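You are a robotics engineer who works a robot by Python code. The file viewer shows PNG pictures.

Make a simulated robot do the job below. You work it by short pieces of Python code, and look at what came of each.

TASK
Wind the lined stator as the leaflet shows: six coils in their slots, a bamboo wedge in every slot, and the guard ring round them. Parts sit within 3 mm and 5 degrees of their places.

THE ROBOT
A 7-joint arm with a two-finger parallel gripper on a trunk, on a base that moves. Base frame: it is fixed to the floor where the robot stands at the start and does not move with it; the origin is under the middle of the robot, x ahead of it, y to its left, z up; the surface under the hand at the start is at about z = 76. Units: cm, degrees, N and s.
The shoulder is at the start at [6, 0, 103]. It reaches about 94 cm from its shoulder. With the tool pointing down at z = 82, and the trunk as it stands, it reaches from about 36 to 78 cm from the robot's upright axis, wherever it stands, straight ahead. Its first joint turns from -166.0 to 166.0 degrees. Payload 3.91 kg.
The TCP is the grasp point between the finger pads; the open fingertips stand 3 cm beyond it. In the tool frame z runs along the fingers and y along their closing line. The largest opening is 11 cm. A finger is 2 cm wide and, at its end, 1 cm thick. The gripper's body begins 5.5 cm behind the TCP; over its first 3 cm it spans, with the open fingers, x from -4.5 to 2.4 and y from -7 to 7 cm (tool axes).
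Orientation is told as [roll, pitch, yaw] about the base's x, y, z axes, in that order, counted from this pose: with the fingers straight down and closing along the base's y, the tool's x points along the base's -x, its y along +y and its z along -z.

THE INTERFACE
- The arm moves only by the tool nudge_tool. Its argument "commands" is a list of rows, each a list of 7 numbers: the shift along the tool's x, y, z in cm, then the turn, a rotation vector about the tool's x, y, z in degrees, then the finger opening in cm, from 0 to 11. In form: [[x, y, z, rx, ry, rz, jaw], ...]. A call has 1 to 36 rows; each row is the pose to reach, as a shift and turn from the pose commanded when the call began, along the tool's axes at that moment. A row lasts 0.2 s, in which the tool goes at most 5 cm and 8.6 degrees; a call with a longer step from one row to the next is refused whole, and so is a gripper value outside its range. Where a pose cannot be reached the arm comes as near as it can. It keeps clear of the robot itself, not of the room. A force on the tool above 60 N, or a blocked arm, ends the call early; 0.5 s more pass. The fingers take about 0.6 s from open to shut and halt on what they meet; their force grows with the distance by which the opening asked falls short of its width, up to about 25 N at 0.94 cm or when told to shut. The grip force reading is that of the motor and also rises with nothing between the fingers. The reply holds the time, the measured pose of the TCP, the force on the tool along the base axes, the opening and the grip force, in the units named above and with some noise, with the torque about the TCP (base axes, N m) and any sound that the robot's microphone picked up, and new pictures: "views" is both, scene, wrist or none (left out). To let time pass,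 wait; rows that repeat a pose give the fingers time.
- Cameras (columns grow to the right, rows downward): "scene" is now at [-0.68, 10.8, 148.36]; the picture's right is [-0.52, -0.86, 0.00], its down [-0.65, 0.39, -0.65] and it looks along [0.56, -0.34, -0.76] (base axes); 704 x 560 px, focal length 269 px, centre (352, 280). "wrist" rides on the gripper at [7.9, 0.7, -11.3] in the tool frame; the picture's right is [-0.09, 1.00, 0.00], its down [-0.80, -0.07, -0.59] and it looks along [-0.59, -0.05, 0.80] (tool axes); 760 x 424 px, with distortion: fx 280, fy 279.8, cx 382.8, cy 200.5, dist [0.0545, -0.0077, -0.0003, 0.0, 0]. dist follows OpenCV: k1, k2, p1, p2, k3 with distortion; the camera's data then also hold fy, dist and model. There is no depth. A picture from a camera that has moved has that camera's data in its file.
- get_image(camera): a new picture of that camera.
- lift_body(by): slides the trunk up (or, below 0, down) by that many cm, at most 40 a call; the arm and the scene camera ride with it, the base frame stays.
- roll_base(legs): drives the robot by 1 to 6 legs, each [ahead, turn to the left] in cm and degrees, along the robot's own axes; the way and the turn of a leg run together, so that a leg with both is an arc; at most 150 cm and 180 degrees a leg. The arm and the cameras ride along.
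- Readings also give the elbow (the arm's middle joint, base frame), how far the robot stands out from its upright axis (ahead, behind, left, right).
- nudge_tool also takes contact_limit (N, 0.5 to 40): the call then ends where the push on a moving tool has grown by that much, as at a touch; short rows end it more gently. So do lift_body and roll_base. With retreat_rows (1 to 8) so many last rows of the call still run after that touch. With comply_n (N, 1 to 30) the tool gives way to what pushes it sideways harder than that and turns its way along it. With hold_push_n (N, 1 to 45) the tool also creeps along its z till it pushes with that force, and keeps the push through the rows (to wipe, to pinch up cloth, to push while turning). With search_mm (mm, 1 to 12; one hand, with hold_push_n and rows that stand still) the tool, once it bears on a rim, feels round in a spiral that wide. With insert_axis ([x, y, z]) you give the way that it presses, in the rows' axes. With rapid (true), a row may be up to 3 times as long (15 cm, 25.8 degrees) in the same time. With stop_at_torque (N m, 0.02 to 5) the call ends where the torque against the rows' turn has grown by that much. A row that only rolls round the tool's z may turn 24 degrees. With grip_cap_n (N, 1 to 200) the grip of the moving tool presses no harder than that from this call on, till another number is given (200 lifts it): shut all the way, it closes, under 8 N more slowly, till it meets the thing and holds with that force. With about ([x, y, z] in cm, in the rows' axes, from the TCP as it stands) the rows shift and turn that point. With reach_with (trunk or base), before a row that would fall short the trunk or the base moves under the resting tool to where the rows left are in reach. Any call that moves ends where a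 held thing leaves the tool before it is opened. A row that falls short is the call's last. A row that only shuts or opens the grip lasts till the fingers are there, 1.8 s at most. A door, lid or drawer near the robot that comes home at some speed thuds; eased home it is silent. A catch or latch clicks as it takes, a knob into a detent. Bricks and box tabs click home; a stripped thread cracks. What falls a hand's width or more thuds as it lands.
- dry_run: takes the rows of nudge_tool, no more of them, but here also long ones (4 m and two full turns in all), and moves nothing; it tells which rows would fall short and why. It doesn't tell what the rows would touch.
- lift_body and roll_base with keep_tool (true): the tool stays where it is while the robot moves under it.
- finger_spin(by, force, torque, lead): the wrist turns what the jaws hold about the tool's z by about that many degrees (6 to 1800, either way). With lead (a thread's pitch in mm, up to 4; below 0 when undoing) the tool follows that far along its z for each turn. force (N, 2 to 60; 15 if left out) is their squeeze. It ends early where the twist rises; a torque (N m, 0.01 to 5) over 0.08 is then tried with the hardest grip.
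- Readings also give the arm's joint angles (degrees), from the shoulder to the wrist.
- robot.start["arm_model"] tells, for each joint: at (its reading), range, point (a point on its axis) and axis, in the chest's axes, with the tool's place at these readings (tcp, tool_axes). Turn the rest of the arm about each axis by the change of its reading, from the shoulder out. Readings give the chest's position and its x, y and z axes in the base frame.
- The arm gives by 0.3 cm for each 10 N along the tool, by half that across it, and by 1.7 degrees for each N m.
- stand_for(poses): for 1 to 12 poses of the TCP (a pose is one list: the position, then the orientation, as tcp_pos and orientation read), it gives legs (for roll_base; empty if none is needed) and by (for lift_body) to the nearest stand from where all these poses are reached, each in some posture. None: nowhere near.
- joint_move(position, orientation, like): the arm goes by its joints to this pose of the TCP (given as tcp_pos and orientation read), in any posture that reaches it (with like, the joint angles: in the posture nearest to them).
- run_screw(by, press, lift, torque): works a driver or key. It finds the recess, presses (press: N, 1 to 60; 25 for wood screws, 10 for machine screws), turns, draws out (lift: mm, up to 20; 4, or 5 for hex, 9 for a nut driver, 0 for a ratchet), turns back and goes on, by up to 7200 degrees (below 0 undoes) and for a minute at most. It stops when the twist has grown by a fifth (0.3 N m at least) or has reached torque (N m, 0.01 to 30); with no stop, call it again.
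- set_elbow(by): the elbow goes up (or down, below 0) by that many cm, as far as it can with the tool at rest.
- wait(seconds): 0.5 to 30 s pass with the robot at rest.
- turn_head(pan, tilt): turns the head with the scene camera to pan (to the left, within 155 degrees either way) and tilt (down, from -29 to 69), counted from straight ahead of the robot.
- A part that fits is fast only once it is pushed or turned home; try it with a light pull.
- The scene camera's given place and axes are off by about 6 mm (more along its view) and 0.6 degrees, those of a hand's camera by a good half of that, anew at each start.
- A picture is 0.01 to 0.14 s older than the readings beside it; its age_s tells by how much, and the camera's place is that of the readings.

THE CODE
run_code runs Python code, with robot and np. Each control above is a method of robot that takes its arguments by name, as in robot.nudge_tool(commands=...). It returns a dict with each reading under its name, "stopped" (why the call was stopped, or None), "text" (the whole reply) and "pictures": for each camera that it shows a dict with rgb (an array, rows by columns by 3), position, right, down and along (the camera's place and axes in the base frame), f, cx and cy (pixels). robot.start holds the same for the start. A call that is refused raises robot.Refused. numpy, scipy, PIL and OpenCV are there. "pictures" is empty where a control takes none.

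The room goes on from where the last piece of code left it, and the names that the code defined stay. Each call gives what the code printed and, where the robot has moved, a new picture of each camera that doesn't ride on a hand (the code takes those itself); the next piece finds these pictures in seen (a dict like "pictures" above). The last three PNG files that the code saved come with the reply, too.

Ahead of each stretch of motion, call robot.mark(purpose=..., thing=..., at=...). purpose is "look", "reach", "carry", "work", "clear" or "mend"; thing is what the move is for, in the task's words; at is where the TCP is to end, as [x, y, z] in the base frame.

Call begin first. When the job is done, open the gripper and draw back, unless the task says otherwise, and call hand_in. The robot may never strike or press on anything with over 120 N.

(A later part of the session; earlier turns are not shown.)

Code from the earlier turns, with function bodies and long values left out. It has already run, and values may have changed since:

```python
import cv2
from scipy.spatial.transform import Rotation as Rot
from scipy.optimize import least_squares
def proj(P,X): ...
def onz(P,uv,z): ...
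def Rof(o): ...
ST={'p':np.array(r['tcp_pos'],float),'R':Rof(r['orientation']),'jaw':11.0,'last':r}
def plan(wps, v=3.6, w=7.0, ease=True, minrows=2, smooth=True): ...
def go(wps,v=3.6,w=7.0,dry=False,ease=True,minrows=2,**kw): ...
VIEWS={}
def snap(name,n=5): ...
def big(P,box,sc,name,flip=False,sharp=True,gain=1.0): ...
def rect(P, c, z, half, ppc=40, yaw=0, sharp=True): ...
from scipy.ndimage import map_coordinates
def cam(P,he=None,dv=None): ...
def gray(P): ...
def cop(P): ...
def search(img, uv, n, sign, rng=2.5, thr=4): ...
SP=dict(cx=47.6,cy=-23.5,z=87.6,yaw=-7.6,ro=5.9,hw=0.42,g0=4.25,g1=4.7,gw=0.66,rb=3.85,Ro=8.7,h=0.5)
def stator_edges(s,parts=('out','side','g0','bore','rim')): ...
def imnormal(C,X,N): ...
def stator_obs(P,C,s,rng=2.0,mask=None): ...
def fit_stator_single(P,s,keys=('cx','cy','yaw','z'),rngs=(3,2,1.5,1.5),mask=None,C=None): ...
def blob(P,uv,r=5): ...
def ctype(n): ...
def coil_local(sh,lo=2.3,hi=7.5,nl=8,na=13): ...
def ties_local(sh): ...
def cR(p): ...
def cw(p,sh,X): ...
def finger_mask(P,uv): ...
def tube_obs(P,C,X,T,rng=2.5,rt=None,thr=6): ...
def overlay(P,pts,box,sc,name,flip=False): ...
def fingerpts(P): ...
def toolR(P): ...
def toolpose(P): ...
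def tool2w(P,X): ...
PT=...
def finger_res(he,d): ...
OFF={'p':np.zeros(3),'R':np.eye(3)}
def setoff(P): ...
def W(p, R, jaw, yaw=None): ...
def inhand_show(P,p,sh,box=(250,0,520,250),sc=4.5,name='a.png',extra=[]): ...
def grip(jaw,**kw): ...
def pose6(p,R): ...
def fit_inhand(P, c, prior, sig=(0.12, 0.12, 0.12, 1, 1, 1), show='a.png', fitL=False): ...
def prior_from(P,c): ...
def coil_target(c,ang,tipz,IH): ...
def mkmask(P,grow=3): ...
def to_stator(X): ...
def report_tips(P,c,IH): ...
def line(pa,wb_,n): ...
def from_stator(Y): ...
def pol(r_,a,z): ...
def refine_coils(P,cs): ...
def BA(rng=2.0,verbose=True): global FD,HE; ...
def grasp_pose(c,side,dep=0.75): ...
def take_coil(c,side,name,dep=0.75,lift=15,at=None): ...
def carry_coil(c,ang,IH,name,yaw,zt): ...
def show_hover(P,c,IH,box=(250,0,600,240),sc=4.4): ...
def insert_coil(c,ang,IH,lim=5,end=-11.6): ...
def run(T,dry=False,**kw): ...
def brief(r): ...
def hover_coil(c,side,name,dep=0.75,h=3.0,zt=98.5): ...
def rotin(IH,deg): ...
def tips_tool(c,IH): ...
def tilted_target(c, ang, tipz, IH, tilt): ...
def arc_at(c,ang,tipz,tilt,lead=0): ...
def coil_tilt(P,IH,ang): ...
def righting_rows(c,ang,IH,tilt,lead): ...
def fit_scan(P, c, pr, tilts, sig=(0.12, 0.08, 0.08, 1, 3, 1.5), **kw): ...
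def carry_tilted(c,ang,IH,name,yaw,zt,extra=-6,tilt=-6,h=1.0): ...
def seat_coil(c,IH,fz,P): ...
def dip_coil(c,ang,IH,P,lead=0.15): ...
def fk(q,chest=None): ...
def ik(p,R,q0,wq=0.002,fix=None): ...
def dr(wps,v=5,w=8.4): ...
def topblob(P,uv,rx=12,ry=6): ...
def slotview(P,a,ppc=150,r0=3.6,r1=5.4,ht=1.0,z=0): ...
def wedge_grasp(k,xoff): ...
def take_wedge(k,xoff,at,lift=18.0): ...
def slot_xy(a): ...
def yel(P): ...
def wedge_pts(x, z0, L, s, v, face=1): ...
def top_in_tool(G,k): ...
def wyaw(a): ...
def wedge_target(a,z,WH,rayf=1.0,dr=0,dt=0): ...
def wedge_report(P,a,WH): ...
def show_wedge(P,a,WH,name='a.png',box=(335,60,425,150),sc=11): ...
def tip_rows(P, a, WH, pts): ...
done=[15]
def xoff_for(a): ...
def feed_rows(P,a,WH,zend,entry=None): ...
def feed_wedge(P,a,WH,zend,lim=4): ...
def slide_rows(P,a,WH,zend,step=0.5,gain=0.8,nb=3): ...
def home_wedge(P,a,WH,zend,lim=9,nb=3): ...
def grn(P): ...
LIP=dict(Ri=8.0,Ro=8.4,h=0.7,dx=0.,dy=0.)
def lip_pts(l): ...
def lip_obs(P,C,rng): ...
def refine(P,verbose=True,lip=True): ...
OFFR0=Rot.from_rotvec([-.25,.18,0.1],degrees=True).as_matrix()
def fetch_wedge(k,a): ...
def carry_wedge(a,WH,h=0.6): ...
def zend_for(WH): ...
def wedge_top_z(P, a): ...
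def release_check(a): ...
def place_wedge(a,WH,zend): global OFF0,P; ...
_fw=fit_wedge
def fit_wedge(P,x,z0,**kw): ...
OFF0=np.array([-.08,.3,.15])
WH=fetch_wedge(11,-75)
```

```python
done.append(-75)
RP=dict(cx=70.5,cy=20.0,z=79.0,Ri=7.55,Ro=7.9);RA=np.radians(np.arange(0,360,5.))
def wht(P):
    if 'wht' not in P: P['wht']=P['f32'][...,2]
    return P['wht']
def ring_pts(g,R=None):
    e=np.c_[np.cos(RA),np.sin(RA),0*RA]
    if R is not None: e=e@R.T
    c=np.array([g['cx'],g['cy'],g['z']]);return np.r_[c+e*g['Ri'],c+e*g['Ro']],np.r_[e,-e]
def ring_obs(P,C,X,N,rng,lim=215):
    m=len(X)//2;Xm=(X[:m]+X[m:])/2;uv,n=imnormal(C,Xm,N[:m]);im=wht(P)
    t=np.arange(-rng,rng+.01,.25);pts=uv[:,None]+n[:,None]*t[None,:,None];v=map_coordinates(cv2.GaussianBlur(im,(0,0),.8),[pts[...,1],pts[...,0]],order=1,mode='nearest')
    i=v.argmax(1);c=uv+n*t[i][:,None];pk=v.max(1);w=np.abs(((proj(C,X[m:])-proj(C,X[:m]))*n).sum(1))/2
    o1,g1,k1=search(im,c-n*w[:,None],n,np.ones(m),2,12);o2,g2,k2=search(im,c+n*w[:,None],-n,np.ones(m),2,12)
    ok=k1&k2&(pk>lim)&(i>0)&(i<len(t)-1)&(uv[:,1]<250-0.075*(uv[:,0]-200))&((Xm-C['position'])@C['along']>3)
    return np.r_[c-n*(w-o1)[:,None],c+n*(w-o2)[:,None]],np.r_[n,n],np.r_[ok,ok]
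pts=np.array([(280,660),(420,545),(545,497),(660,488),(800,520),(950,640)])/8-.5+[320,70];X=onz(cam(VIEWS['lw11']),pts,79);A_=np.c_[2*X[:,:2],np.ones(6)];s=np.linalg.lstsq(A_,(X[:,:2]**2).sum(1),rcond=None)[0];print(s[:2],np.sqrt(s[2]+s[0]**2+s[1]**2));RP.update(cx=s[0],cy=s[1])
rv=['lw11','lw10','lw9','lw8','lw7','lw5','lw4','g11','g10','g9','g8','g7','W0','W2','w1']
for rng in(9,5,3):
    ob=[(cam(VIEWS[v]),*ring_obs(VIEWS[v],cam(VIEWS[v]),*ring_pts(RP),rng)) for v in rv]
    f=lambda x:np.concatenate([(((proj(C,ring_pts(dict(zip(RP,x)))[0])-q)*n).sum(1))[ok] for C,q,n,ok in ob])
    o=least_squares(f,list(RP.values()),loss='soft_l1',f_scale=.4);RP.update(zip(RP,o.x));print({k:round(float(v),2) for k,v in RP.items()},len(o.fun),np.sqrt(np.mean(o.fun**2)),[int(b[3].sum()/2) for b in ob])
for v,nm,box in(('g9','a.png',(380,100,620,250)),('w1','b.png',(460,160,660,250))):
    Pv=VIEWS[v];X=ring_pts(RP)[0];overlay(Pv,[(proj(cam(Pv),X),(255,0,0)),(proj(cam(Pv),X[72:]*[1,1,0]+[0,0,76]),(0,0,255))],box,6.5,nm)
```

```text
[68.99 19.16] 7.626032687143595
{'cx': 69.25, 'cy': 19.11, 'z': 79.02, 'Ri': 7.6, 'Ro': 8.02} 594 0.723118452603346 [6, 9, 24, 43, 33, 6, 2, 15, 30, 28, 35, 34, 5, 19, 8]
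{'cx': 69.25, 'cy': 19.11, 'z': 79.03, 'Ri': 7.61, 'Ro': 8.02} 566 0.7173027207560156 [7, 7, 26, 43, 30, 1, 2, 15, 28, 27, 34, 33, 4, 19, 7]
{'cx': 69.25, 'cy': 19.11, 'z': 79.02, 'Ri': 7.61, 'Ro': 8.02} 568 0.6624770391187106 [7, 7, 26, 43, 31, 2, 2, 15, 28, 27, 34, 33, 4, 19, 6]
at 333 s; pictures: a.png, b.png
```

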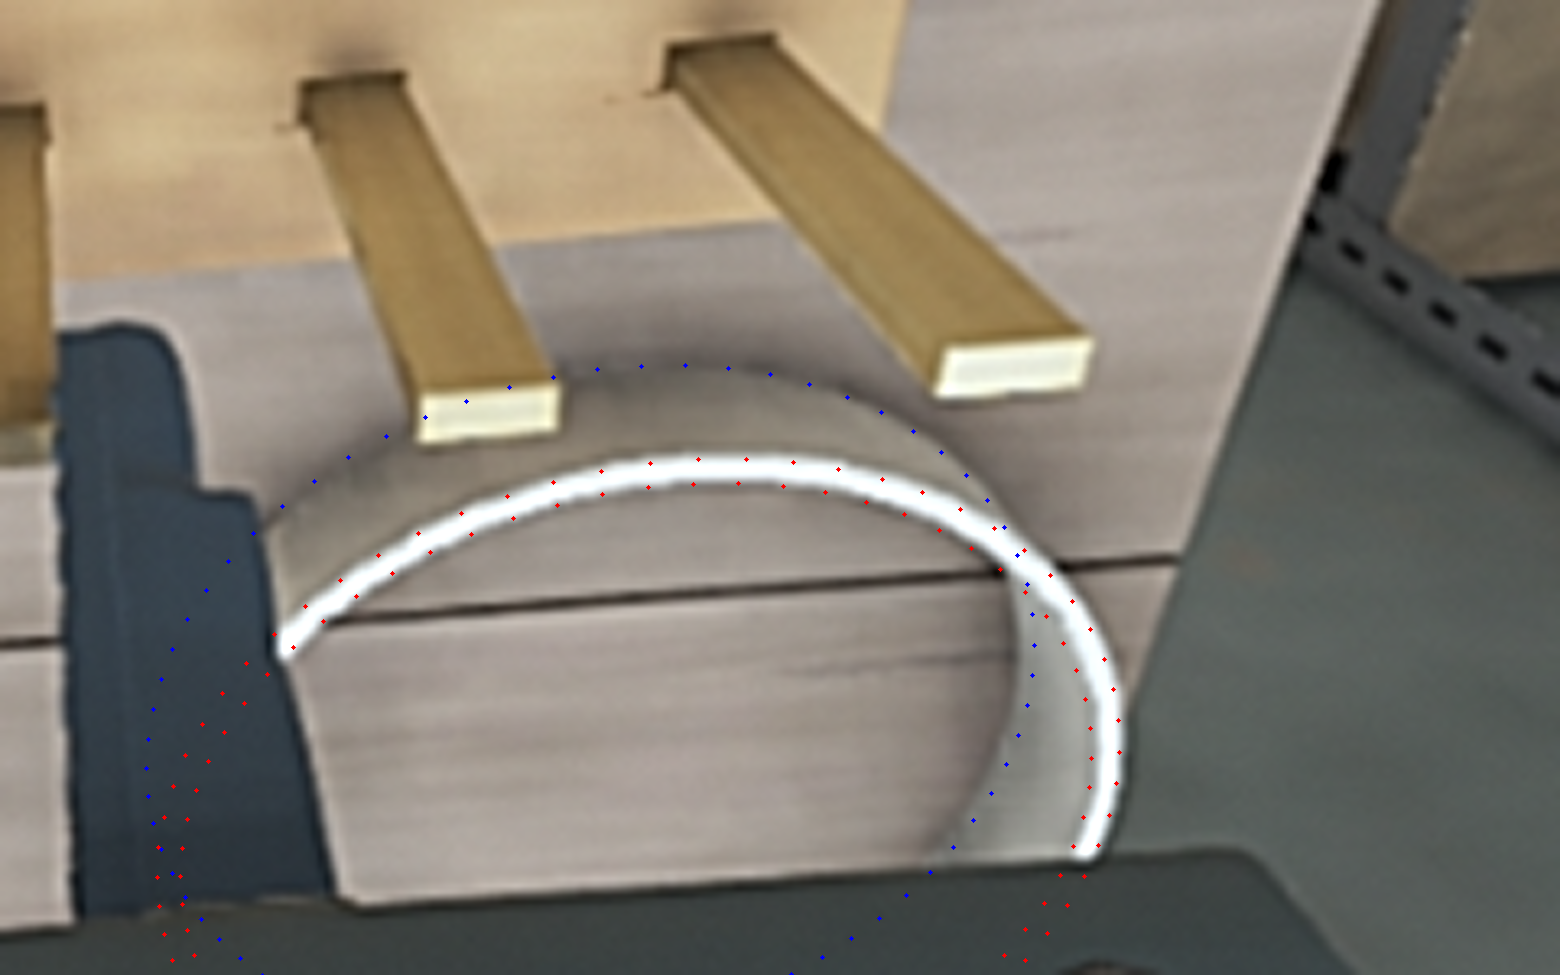

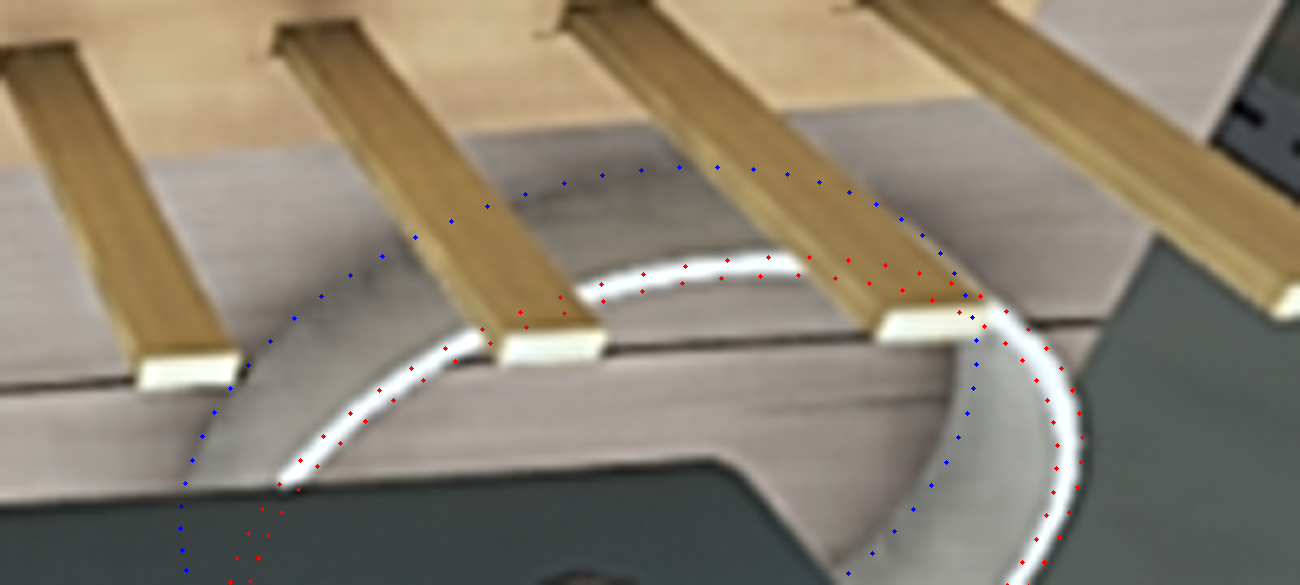

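```python
RM=7.81;RDEP=1.1;phi=np.radians(-125)
def ring_grasp():
    return np.array([RP['cx']+(RM-0.03)*np.cos(phi),RP['cy']+(RM-0.03)*np.sin(phi),RP['z']+3-RDEP]),Rof([0,0,np.degrees(phi)+90])
gp,gR=ring_grasp();OFF['p']=np.array([-.1,.37,0.]);OFF['R']=np.eye(3)
w=W(gp+[0,0,2.6],gR,2.6,yaw=-35);p0=ST['p'].copy();o0=ST['o'].copy()
wps=[([p0[0],p0[1],98.8],o0,1.45),([52,-10,97.5],0.6*o0+0.4*w[1],2.6),(w[0]+[-1,-1.5,5.5],w[1],2.6),w]
dr(wps+[W(gp,gR,2.6,yaw=-35),W(gp+[0,0,6],gR,2.6,yaw=-35),W(gp+[-7,-14,17.5],gR,2.6,yaw=-35)])
robot.mark(purpose='reach',thing='guard ring',at=gp.tolist())
go(wps);P=snap('rh',8);setoff(P)
overlay(P,[(proj(cam(P),ring_pts(RP)[0]),(255,0,0)),(fingerpts(P),(0,255,0))],(250,0,760,260),3.2,'a.png');
```

```text
17 every row is in reach
t 337.1 tcp [64.73, 12.71, 83.4] [-0.3, 0.2, -34.9] F [-0.7, 0.1, 0.0] T [0.04, -0.01, -0.01] w 2.56 0.1 q [-57.5, 68.5, -34.9, 52.5, 35.2, 67.9, 53.5]
    err [-0.16  0.35 -0.12]
   off [-0.21  0.33  0.06] [-0.15  0.33  0.09]
at 337 s; pictures: scene, a.png
```

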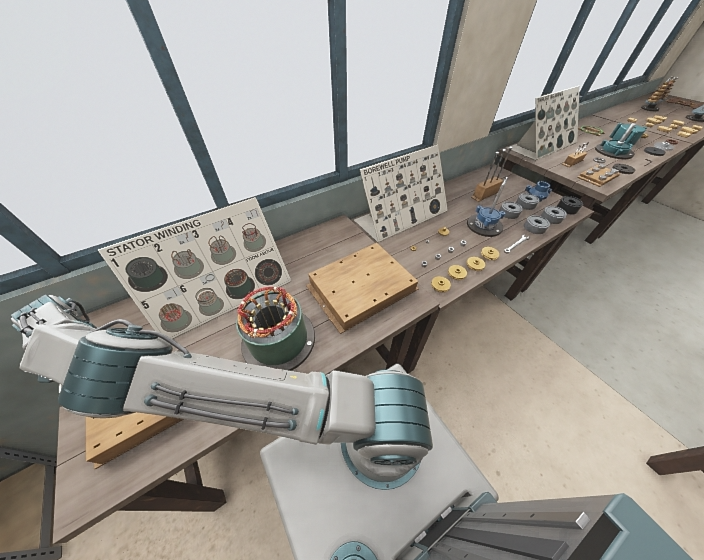

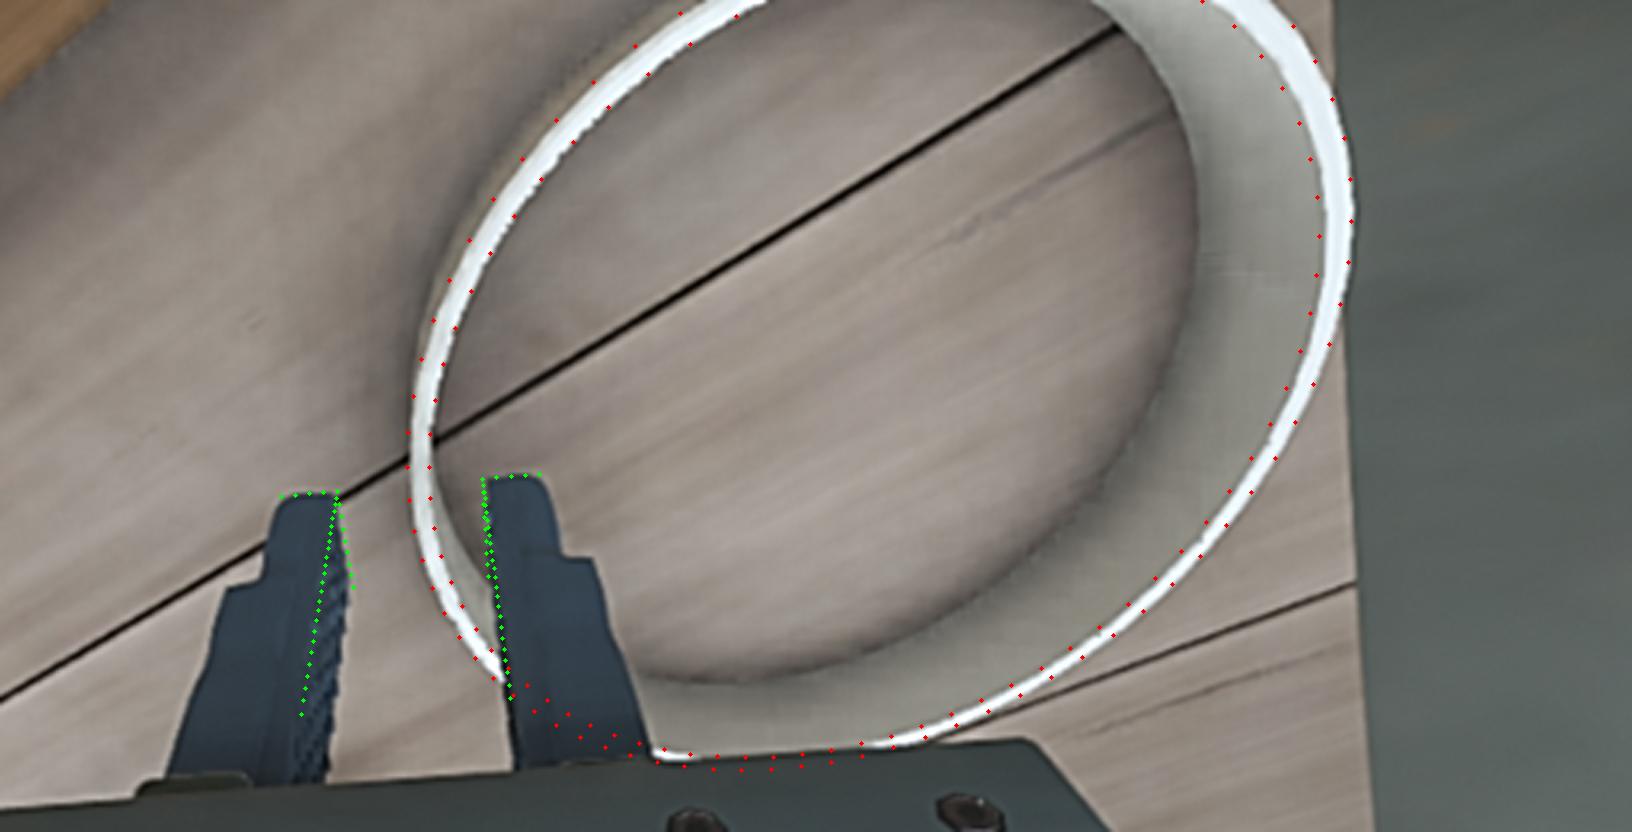

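```python
for rng in(4,3):
    C=cam(P);q,n,ok=ring_obs(P,C,*ring_pts(RP),rng,190);ks=('cx','cy','Ri','Ro')
    o=least_squares(lambda x:(((proj(C,ring_pts(dict(RP,**dict(zip(ks,x))))[0])-q)*n).sum(1))[ok],[RP[k] for k in ks],loss='soft_l1',f_scale=.4);RP.update(zip(ks,o.x))
print({k:round(float(v),3) for k,v in RP.items()},ok.sum(),np.sqrt(np.mean(o.fun**2)));RM=(RP['Ri']+RP['Ro'])/2
gp,gR=ring_grasp();T=plan([W(gp,gR,2.0)],v=1.5);run(np.r_[T,[np.r_[T[-1][:6],0]]]);G=snap('rg',6)
robot.mark(purpose='carry',thing='guard ring',at=[46.0,-30.7,95])
go([(ST['p']+[-0.4,-0.6,7],ST['o'],0)],v=2.0);P=snap('rl',8)
def ring_local(z=0):
    e=np.c_[np.cos(RA),np.sin(RA),0*RA];return np.r_[e*RP['Ri'],e*RP['Ro']]+[0,0,z],np.r_[e,-e]
def fit_ring(P,I,rngs=(8,4,3),sig=(.3,.2,.15,5,3),lim=185,show='a.png'):
    # I=(c,R): ring's top centre and axes (z up) in the tool frame
    C=cam(PT);c0,R0_=I;XL,NL=ring_local();g0=-R0_.T@c0;g0[2]=0;g0*=RM/np.linalg.norm(g0);x=np.zeros(5)
    def pose(x):
        R=Rot.from_rotvec([x[3],x[4],0],degrees=True).as_matrix()@R0_;return c0+R0_@g0+x[:3]-R@g0,R
    for rng in rngs:
        c,R=pose(x);q,n,ok=ring_obs(P,C,XL@R.T+c,NL@R.T,rng,lim)
        def f(x): c,R=pose(x);return np.r_[(((proj(C,XL@R.T+c)-q)*n).sum(1))[ok]/0.6,x/sig]
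        o=least_squares(f,x,loss='soft_l1');x=o.x
    c,R=pose(x);print('   ring dx',x,'n',int(ok.sum()/2),'rms %.2f'%(0.6*np.sqrt(np.mean(o.fun**2))),'c',c,'axis',R[:,2].round(3).tolist())
    if show: overlay(P,[(proj(C,XL@R.T+c),(255,0,0)),(proj(C,ring_local(-3)[0][:72]@R.T+c),(0,0,255)),(q[ok],(0,200,0))],(250,0,760,260),3.2,show)
    return c,R
p_,R_=toolpose(G);IR0=(R_.T@(np.array([RP['cx'],RP['cy'],RP['z']])-p_),R_.T)
IRg=fit_ring(G,IR0,show=None);IR=fit_ring(P,IRg,rngs=(14,8,4,3))
```

```text
{'cx': 69.29, 'cy': 19.135, 'z': 79.022, 'Ri': 7.657, 'Ro': 8.001} 84 0.2435982655366778
t 338.6 tcp [64.86, 12.74, 80.81] [0.2, -0.4, -34.9] F [-0.1, 0.0, 0.9] T [0.0, -0.06, 0.01] w 0.3 24.7 q [-57.3, 70.7, -34.2, 52.3, 35.5, 65.2, 53.5]
    err [-0.16  0.33 -0.06]
t 340.3 tcp [64.52, 12.18, 87.93] [0.1, -0.4, -34.9] F [0.4, 1.3, -1.6] T [-0.05, 0.0, 0.01] w 0.3 24.9 q [-58.5, 63.9, -36.5, 54.5, 34.3, 70.4, 53.0]
    err [-0.1   0.37  0.06]
   ring dx [ 0.03  0.02  0.01  0.34 -0.21] n 26 rms 0.33 c [0.01 7.79 1.85] axis [-0.003, 0.008, -1.0]
   ring dx [ 0.02  0.02  0.05 -0.06 -0.13] n 28 rms 0.36 c [0.03 7.82 1.89] axis [-0.0, 0.006, -1.0]
at 340 s; pictures: scene, a.png
```

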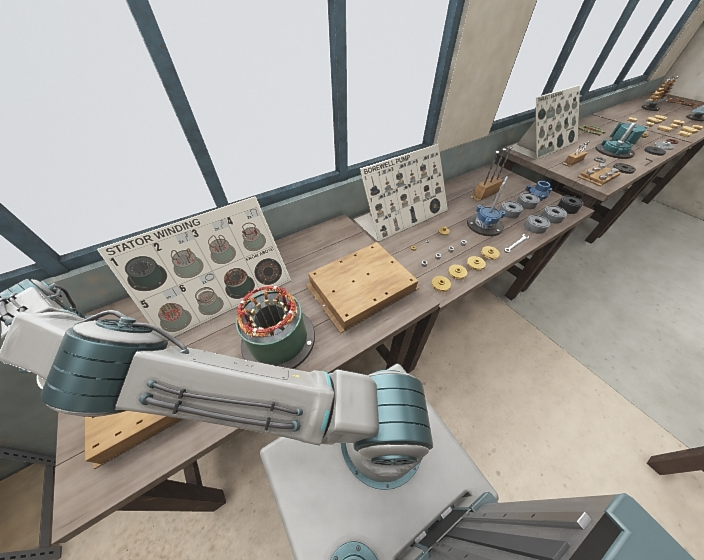

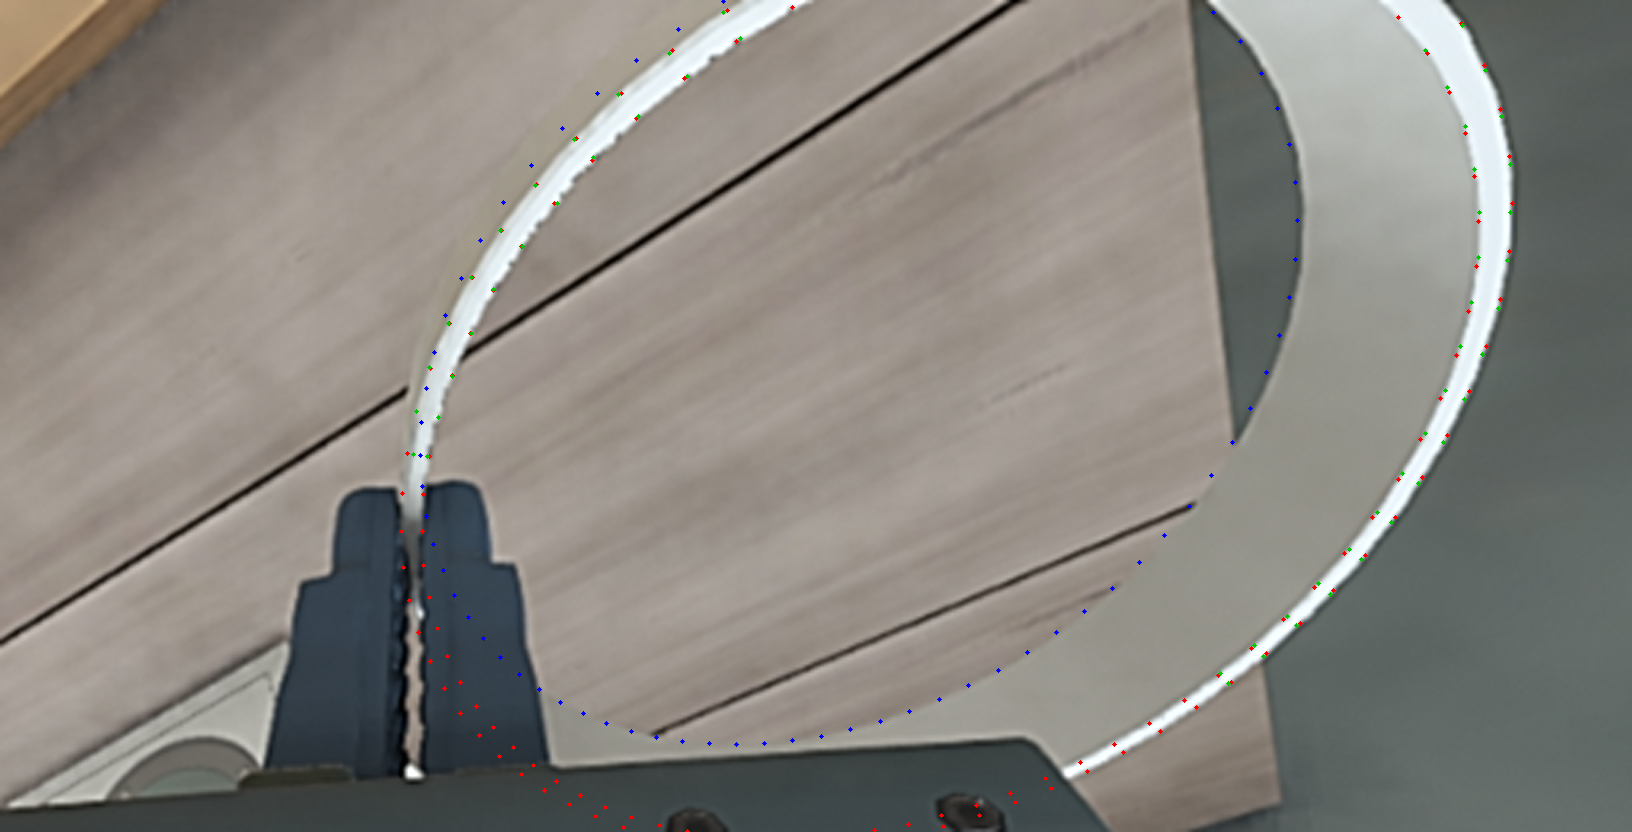

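```python
print(ST['p'],ST['o'],ST['jaw'])
print(IR, OFF, OFF0)
print(SP, LIP)
from PIL import Image
a=robot.get_image(camera='scene'); b=robot.get_image(camera='wrist')
Image.fromarray(a['pictures']['scene']['rgb']).resize((1408,1120),Image.LANCZOS).save('s.png')
Image.fromarray(b['pictures']['wrist']['rgb']).resize((1520,848),Image.LANCZOS).save('w.png')
```

```text
[64.62 11.81 87.87] [  0.31  -0.18 -35.09] 0.0
(array([0.03, 7.82, 1.89]), array([[-0.82,  0.57, -0.  ],
       [ 0.57,  0.82,  0.01],
       [ 0.  ,  0.01, -1.  ]])) {'p': array([-0.21,  0.33,  0.06]), 'R': array([[ 1.  , -0.  ,  0.01],
       [ 0.  ,  1.  ,  0.  ],
       [-0.01, -0.  ,  1.  ]])} [-0.12  0.33  0.1 ]
{'cx': np.float64(47.05363231673341), 'cy': np.float64(-23.038711504498345), 'z': np.float64(88.21120660858858), 'yaw': np.float64(-7.629930912160407), 'ro': np.float64(5.873949596356791), 'hw': np.float64(0.39758266196025904), 'g0': np.float64(4.247907944796792), 'g1': 4.7, 'gw': np.float64(0.5887533868006223), 'rb': np.float64(3.8767059493799074), 'Ro': 8.7, 'h': 0.5} {'Ri': np.float64(8.020220279023503), 'Ro': np.float64(8.504384104786196), 'h': np.float64(0.6943212893590078), 'dx': np.float64(-0.0008526942794104277), 'dy': np.float64(0.009585287461966994)}
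at 340 s; pictures: s.png, w.png
```

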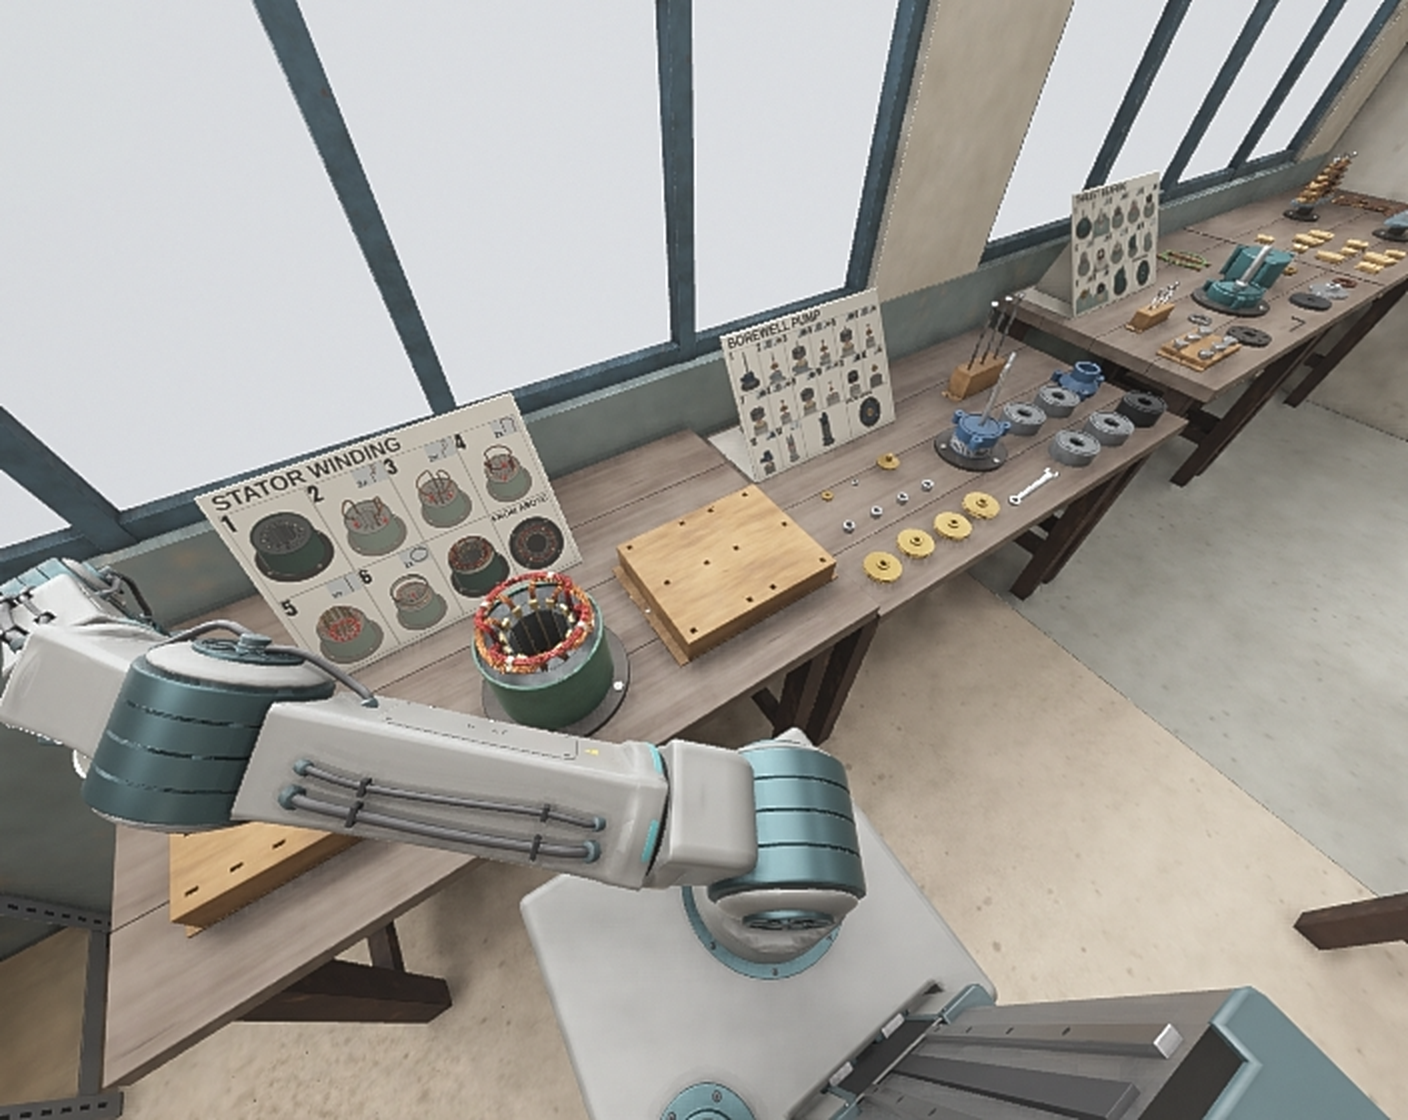

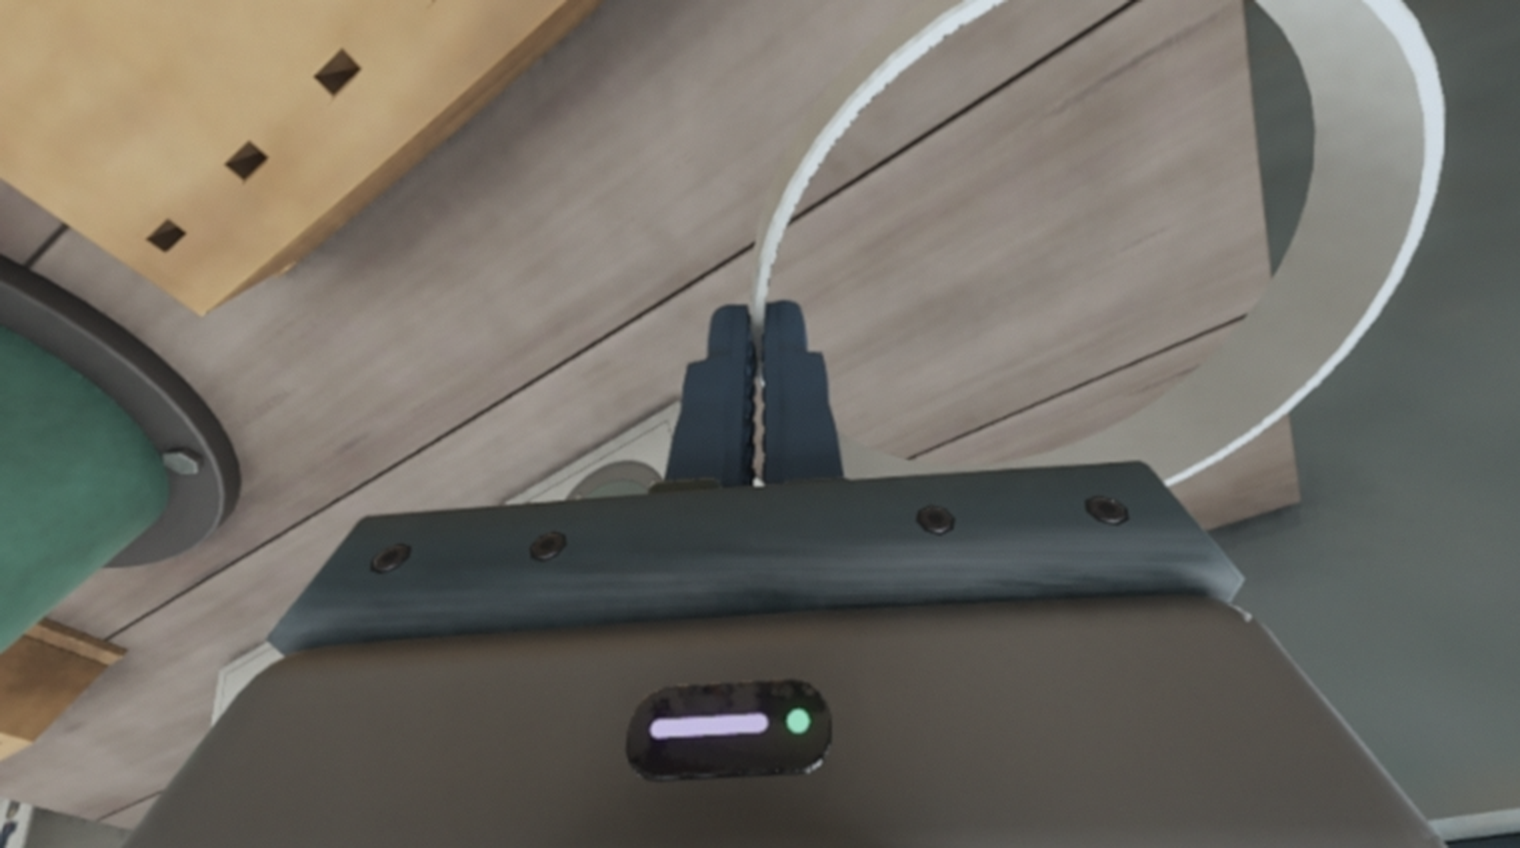

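```python
OFF['p']=OFF0.copy(); OFF['R']=OFFR0.copy() if np.shape(OFFR0)==(3,3) else Rot.from_rotvec(OFFR0,degrees=True).as_matrix()
print(OFF['p'],Rot.from_matrix(OFF['R']).as_rotvec(degrees=True))
def ring_tool(ctop,Rtool,I=None):
    c,R=IR if I is None else I
    return np.asarray(ctop)-Rtool@c
Rt=Rof([0,0,SP['yaw']])
ph=ring_tool([SP['cx'],SP['cy'],SP['z']+5.7+3.0],Rt)
print(ph)
wps=[(np.array([58.5,0.5,97.0]),[0.3,-0.2,-27],0),(np.array([51.0,-17.5,100.2]),[0.3,-0.2,-14],0),W(ph+[0.3,1.0,0.9],Rt,0),W(ph,Rt,0)]
dr(wps)
T=plan(wps,v=3.0,w=6)
for q in T:
    R=Rof(q[3:6]);c=q[:3]+R@IR[0];print(q.round(1),'ring bottom c',(c-[0,0,3]).round(1),'d',np.hypot(c[0]-SP['cx'],c[1]-SP['cy']).round(1))
```

```text
[-0.12  0.33  0.1 ] [-0.25  0.18  0.1 ]
[ 46.05 -30.79  98.8 ]
11 every row is in reach
[ 64.3  11.3  88.3   0.3  -0.2 -34.7   0. ] ring bottom c [68.8 17.7 83.4] d 46.2
[ 63.5   9.7  89.6   0.3  -0.2 -33.6   0. ] ring bottom c [67.8 16.2 84.7] d 44.4
[ 62.3   7.6  91.3   0.3  -0.2 -32.1   0. ] ring bottom c [66.5 14.2 86.4] d 42.0
[ 61.2   5.4  93.    0.3  -0.2 -30.5   0. ] ring bottom c [65.1 12.2 88.2] d 39.6
[ 60.    3.3  94.7   0.3  -0.2 -29.    0. ] ring bottom c [63.8 10.2 89.9] d 37.2
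[ 58.9   1.2  96.4   0.3  -0.2 -27.5   0. ] ring bottom c [62.5  8.1 91.6] d 34.8
[ 57.7  -1.3  97.3   0.3  -0.2 -25.7   0. ] ring bottom c [61.1  5.7 92.5] d 32.0
[ 56.6  -4.   97.8   0.3  -0.2 -23.7   0. ] ring bottom c [59.7  3.2 92.9] d 29.1
[ 55.5  -6.7  98.3   0.3  -0.2 -21.8   0. ] ring bottom c [58.4  0.6 93.4] d 26.2
[ 54.4  -9.4  98.8   0.3  -0.2 -19.8   0. ] ring bottom c [57.  -2.  93.9] d 23.2
[ 53.2 -12.1  99.2   0.3  -0.2 -17.9   0. ] ring bottom c [55.6 -4.6 94.4] d 20.3
[ 52.1 -14.8  99.7   0.3  -0.2 -15.9   0. ] ring bottom c [54.2 -7.3 94.9] d 17.3
[ 51.  -17.5 100.2   0.3  -0.2 -14.    0. ] ring bottom c [52.9 -9.9 95.3] d 14.4
[ 50.  -20.3 100.1   0.3  -0.2 -12.6   0. ] ring bottom c [ 51.7 -12.6  95.2] d 11.4
[ 49.  -23.1  99.9   0.3  -0.2 -11.2   0. ] ring bottom c [ 50.5 -15.4  95.1] d 8.4
[ 48.  -25.9  99.8   0.3  -0.2  -9.9   0. ] ring bottom c [ 49.3 -18.1  94.9] d 5.4
[ 47.  -28.6  99.7   0.3  -0.2  -8.5   0. ] ring bottom c [ 48.1 -20.9  94.8] d 2.4
[ 46.3 -30.6  99.2   0.3  -0.1  -7.7   0. ] ring bottom c [ 47.4 -22.8  94.3] d 0.4
[ 46.2 -31.1  98.7   0.3  -0.1  -7.7   0. ] ring bottom c [ 47.2 -23.4  93.8] d 0.4
at 340 s; pictures: scene
```

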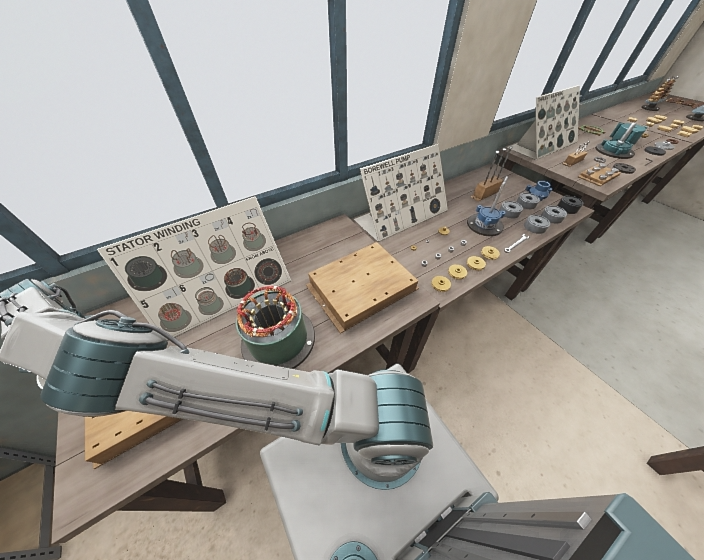

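```python
robot.mark(purpose='carry',thing='guard ring',at=[46.05,-30.8,94.9])
r=run(T)
P=snap('ringhover',6)
IR2=fit_ring(P,IR)
big(P,(200,0,760,300),2.7,'b.png')
print(r['text'])
```

```text
t 344.5 tcp [46.31, -30.7, 99.04] [-0.3, -0.1, -7.8] F [0.1, 0.2, 0.9] T [-0.05, -0.02, -0.04] w 0.3 25.1 q [-45.9, 14.6, -49.2, 122.2, 14.4, 48.9, -13.6]
    err [0.14 0.42 0.34]
   ring dx [-0.   -0.01 -0.04  0.19  0.12] n 26 rms 0.34 c [0.03 7.8  1.88] axis [-0.002, 0.01, -1.0]
time: 344.5
tcp_pos: [46.31, -30.7, 99.04]
orientation: [-0.3, -0.1, -7.8]
force: [0.1, 0.2, 0.9]
ft_torque: [-0.05, -0.02, -0.04]
width: 0.3
finger_force: 25.1
joint angles: [-45.9, 14.6, -49.2, 122.2, 14.4, 48.9, -13.6]
elbow: [19.11, -21.41, 139.66]
joints allow a turn about the tool's z of: [240.0, -170.0]
trunk travel left (down, up): [-47.9, 13.1]
robot x, y, heading: [1.86, -24.86, -9.2]
stands out: [50.0, 25.3, 25.8, 25.8]
chest position: [1.94, -24.67, 103.41]
chest axes: [[0.9862, -0.1656, 0.0], [0.1656, 0.9862, -0.0001], [0.0, 0.0001, 1.0]]
head pan, tilt: [-31.1, 49.3]
at 344 s; pictures: scene, a.png, b.png
```

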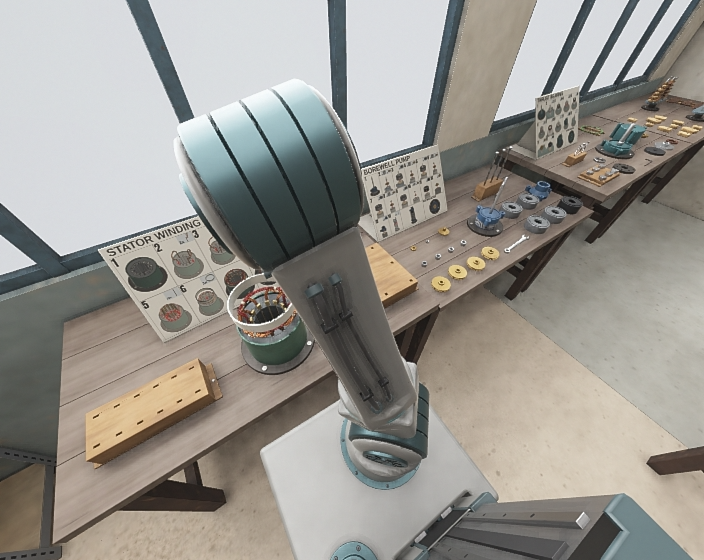

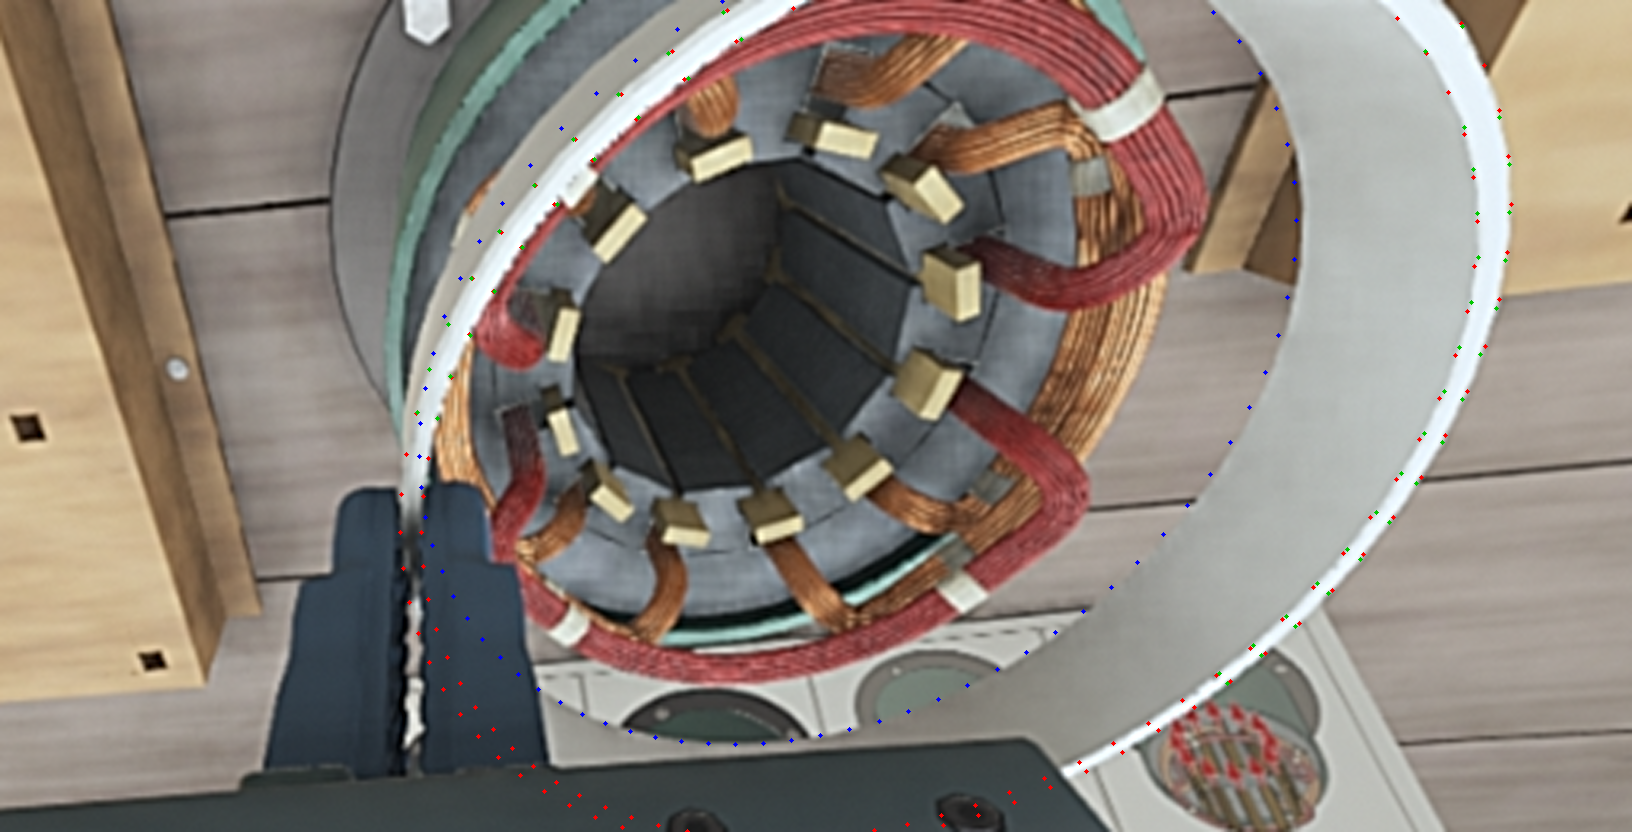

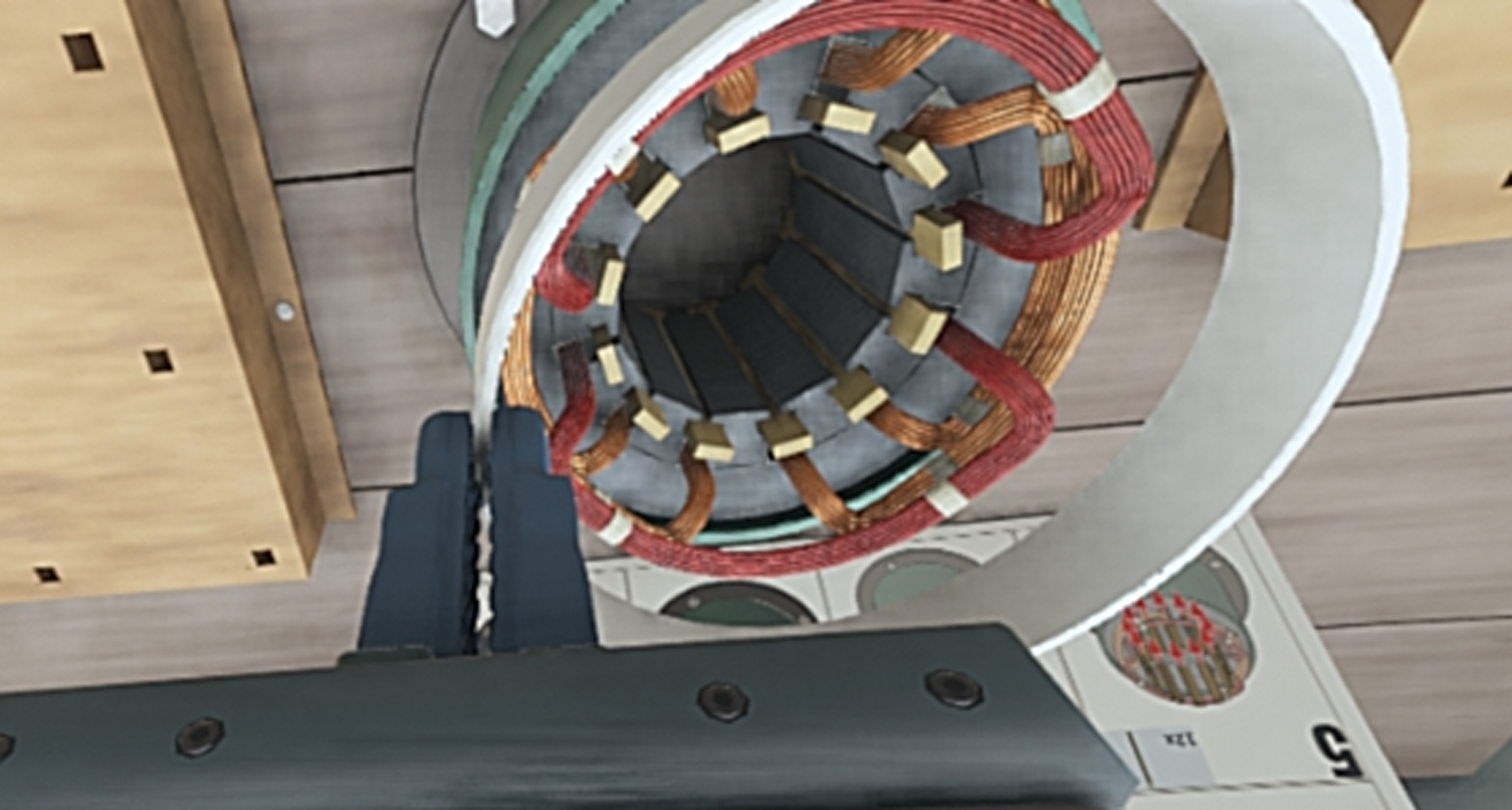

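```python
def ring_state(P,I):
    p,R=toolpose(P);c=p+R@I[0];ax=R@I[1][:,2]
    Rw=Rot.from_euler('z',SP['yaw'],degrees=True).as_matrix()
    ct=to_stator(c)[0];a=Rw.T@ax;cb=ct-3*a
    print('tcp(stator)',to_stator(p)[0],'top c',ct,'bottom c',cb,'axis deg',np.degrees(a[:2]))
    return ct,a
ring_state(P,IR2)
refine(P); ring_state(P,IR2); setoff(P)
C=cam(P)
overlay(P,[(proj(C,stator_edges(SP)[0]),(255,0,0)),(proj(C,lip_pts(LIP)[0]),(255,255,0))],(330,0,660,240),4.5,'a.png')
```

```text
tcp(stator) [ 0.2  -7.75 10.66] top c [0.22 0.05 8.75] bottom c [0.22 0.01 5.75] axis deg [0.02 0.75]
   refine dv [-0.03 -0.   -0.01 -0.    0.01  0.02] n 36 24 rms 0.22
tcp(stator) [ 0.18 -7.75 10.64] top c [0.19 0.04 8.74] bottom c [0.19 0.   5.74] axis deg [0.02 0.75]
   off [0.03 0.38 0.16] [-0.46  0.1  -0.19]
at 344 s; pictures: a.png
```

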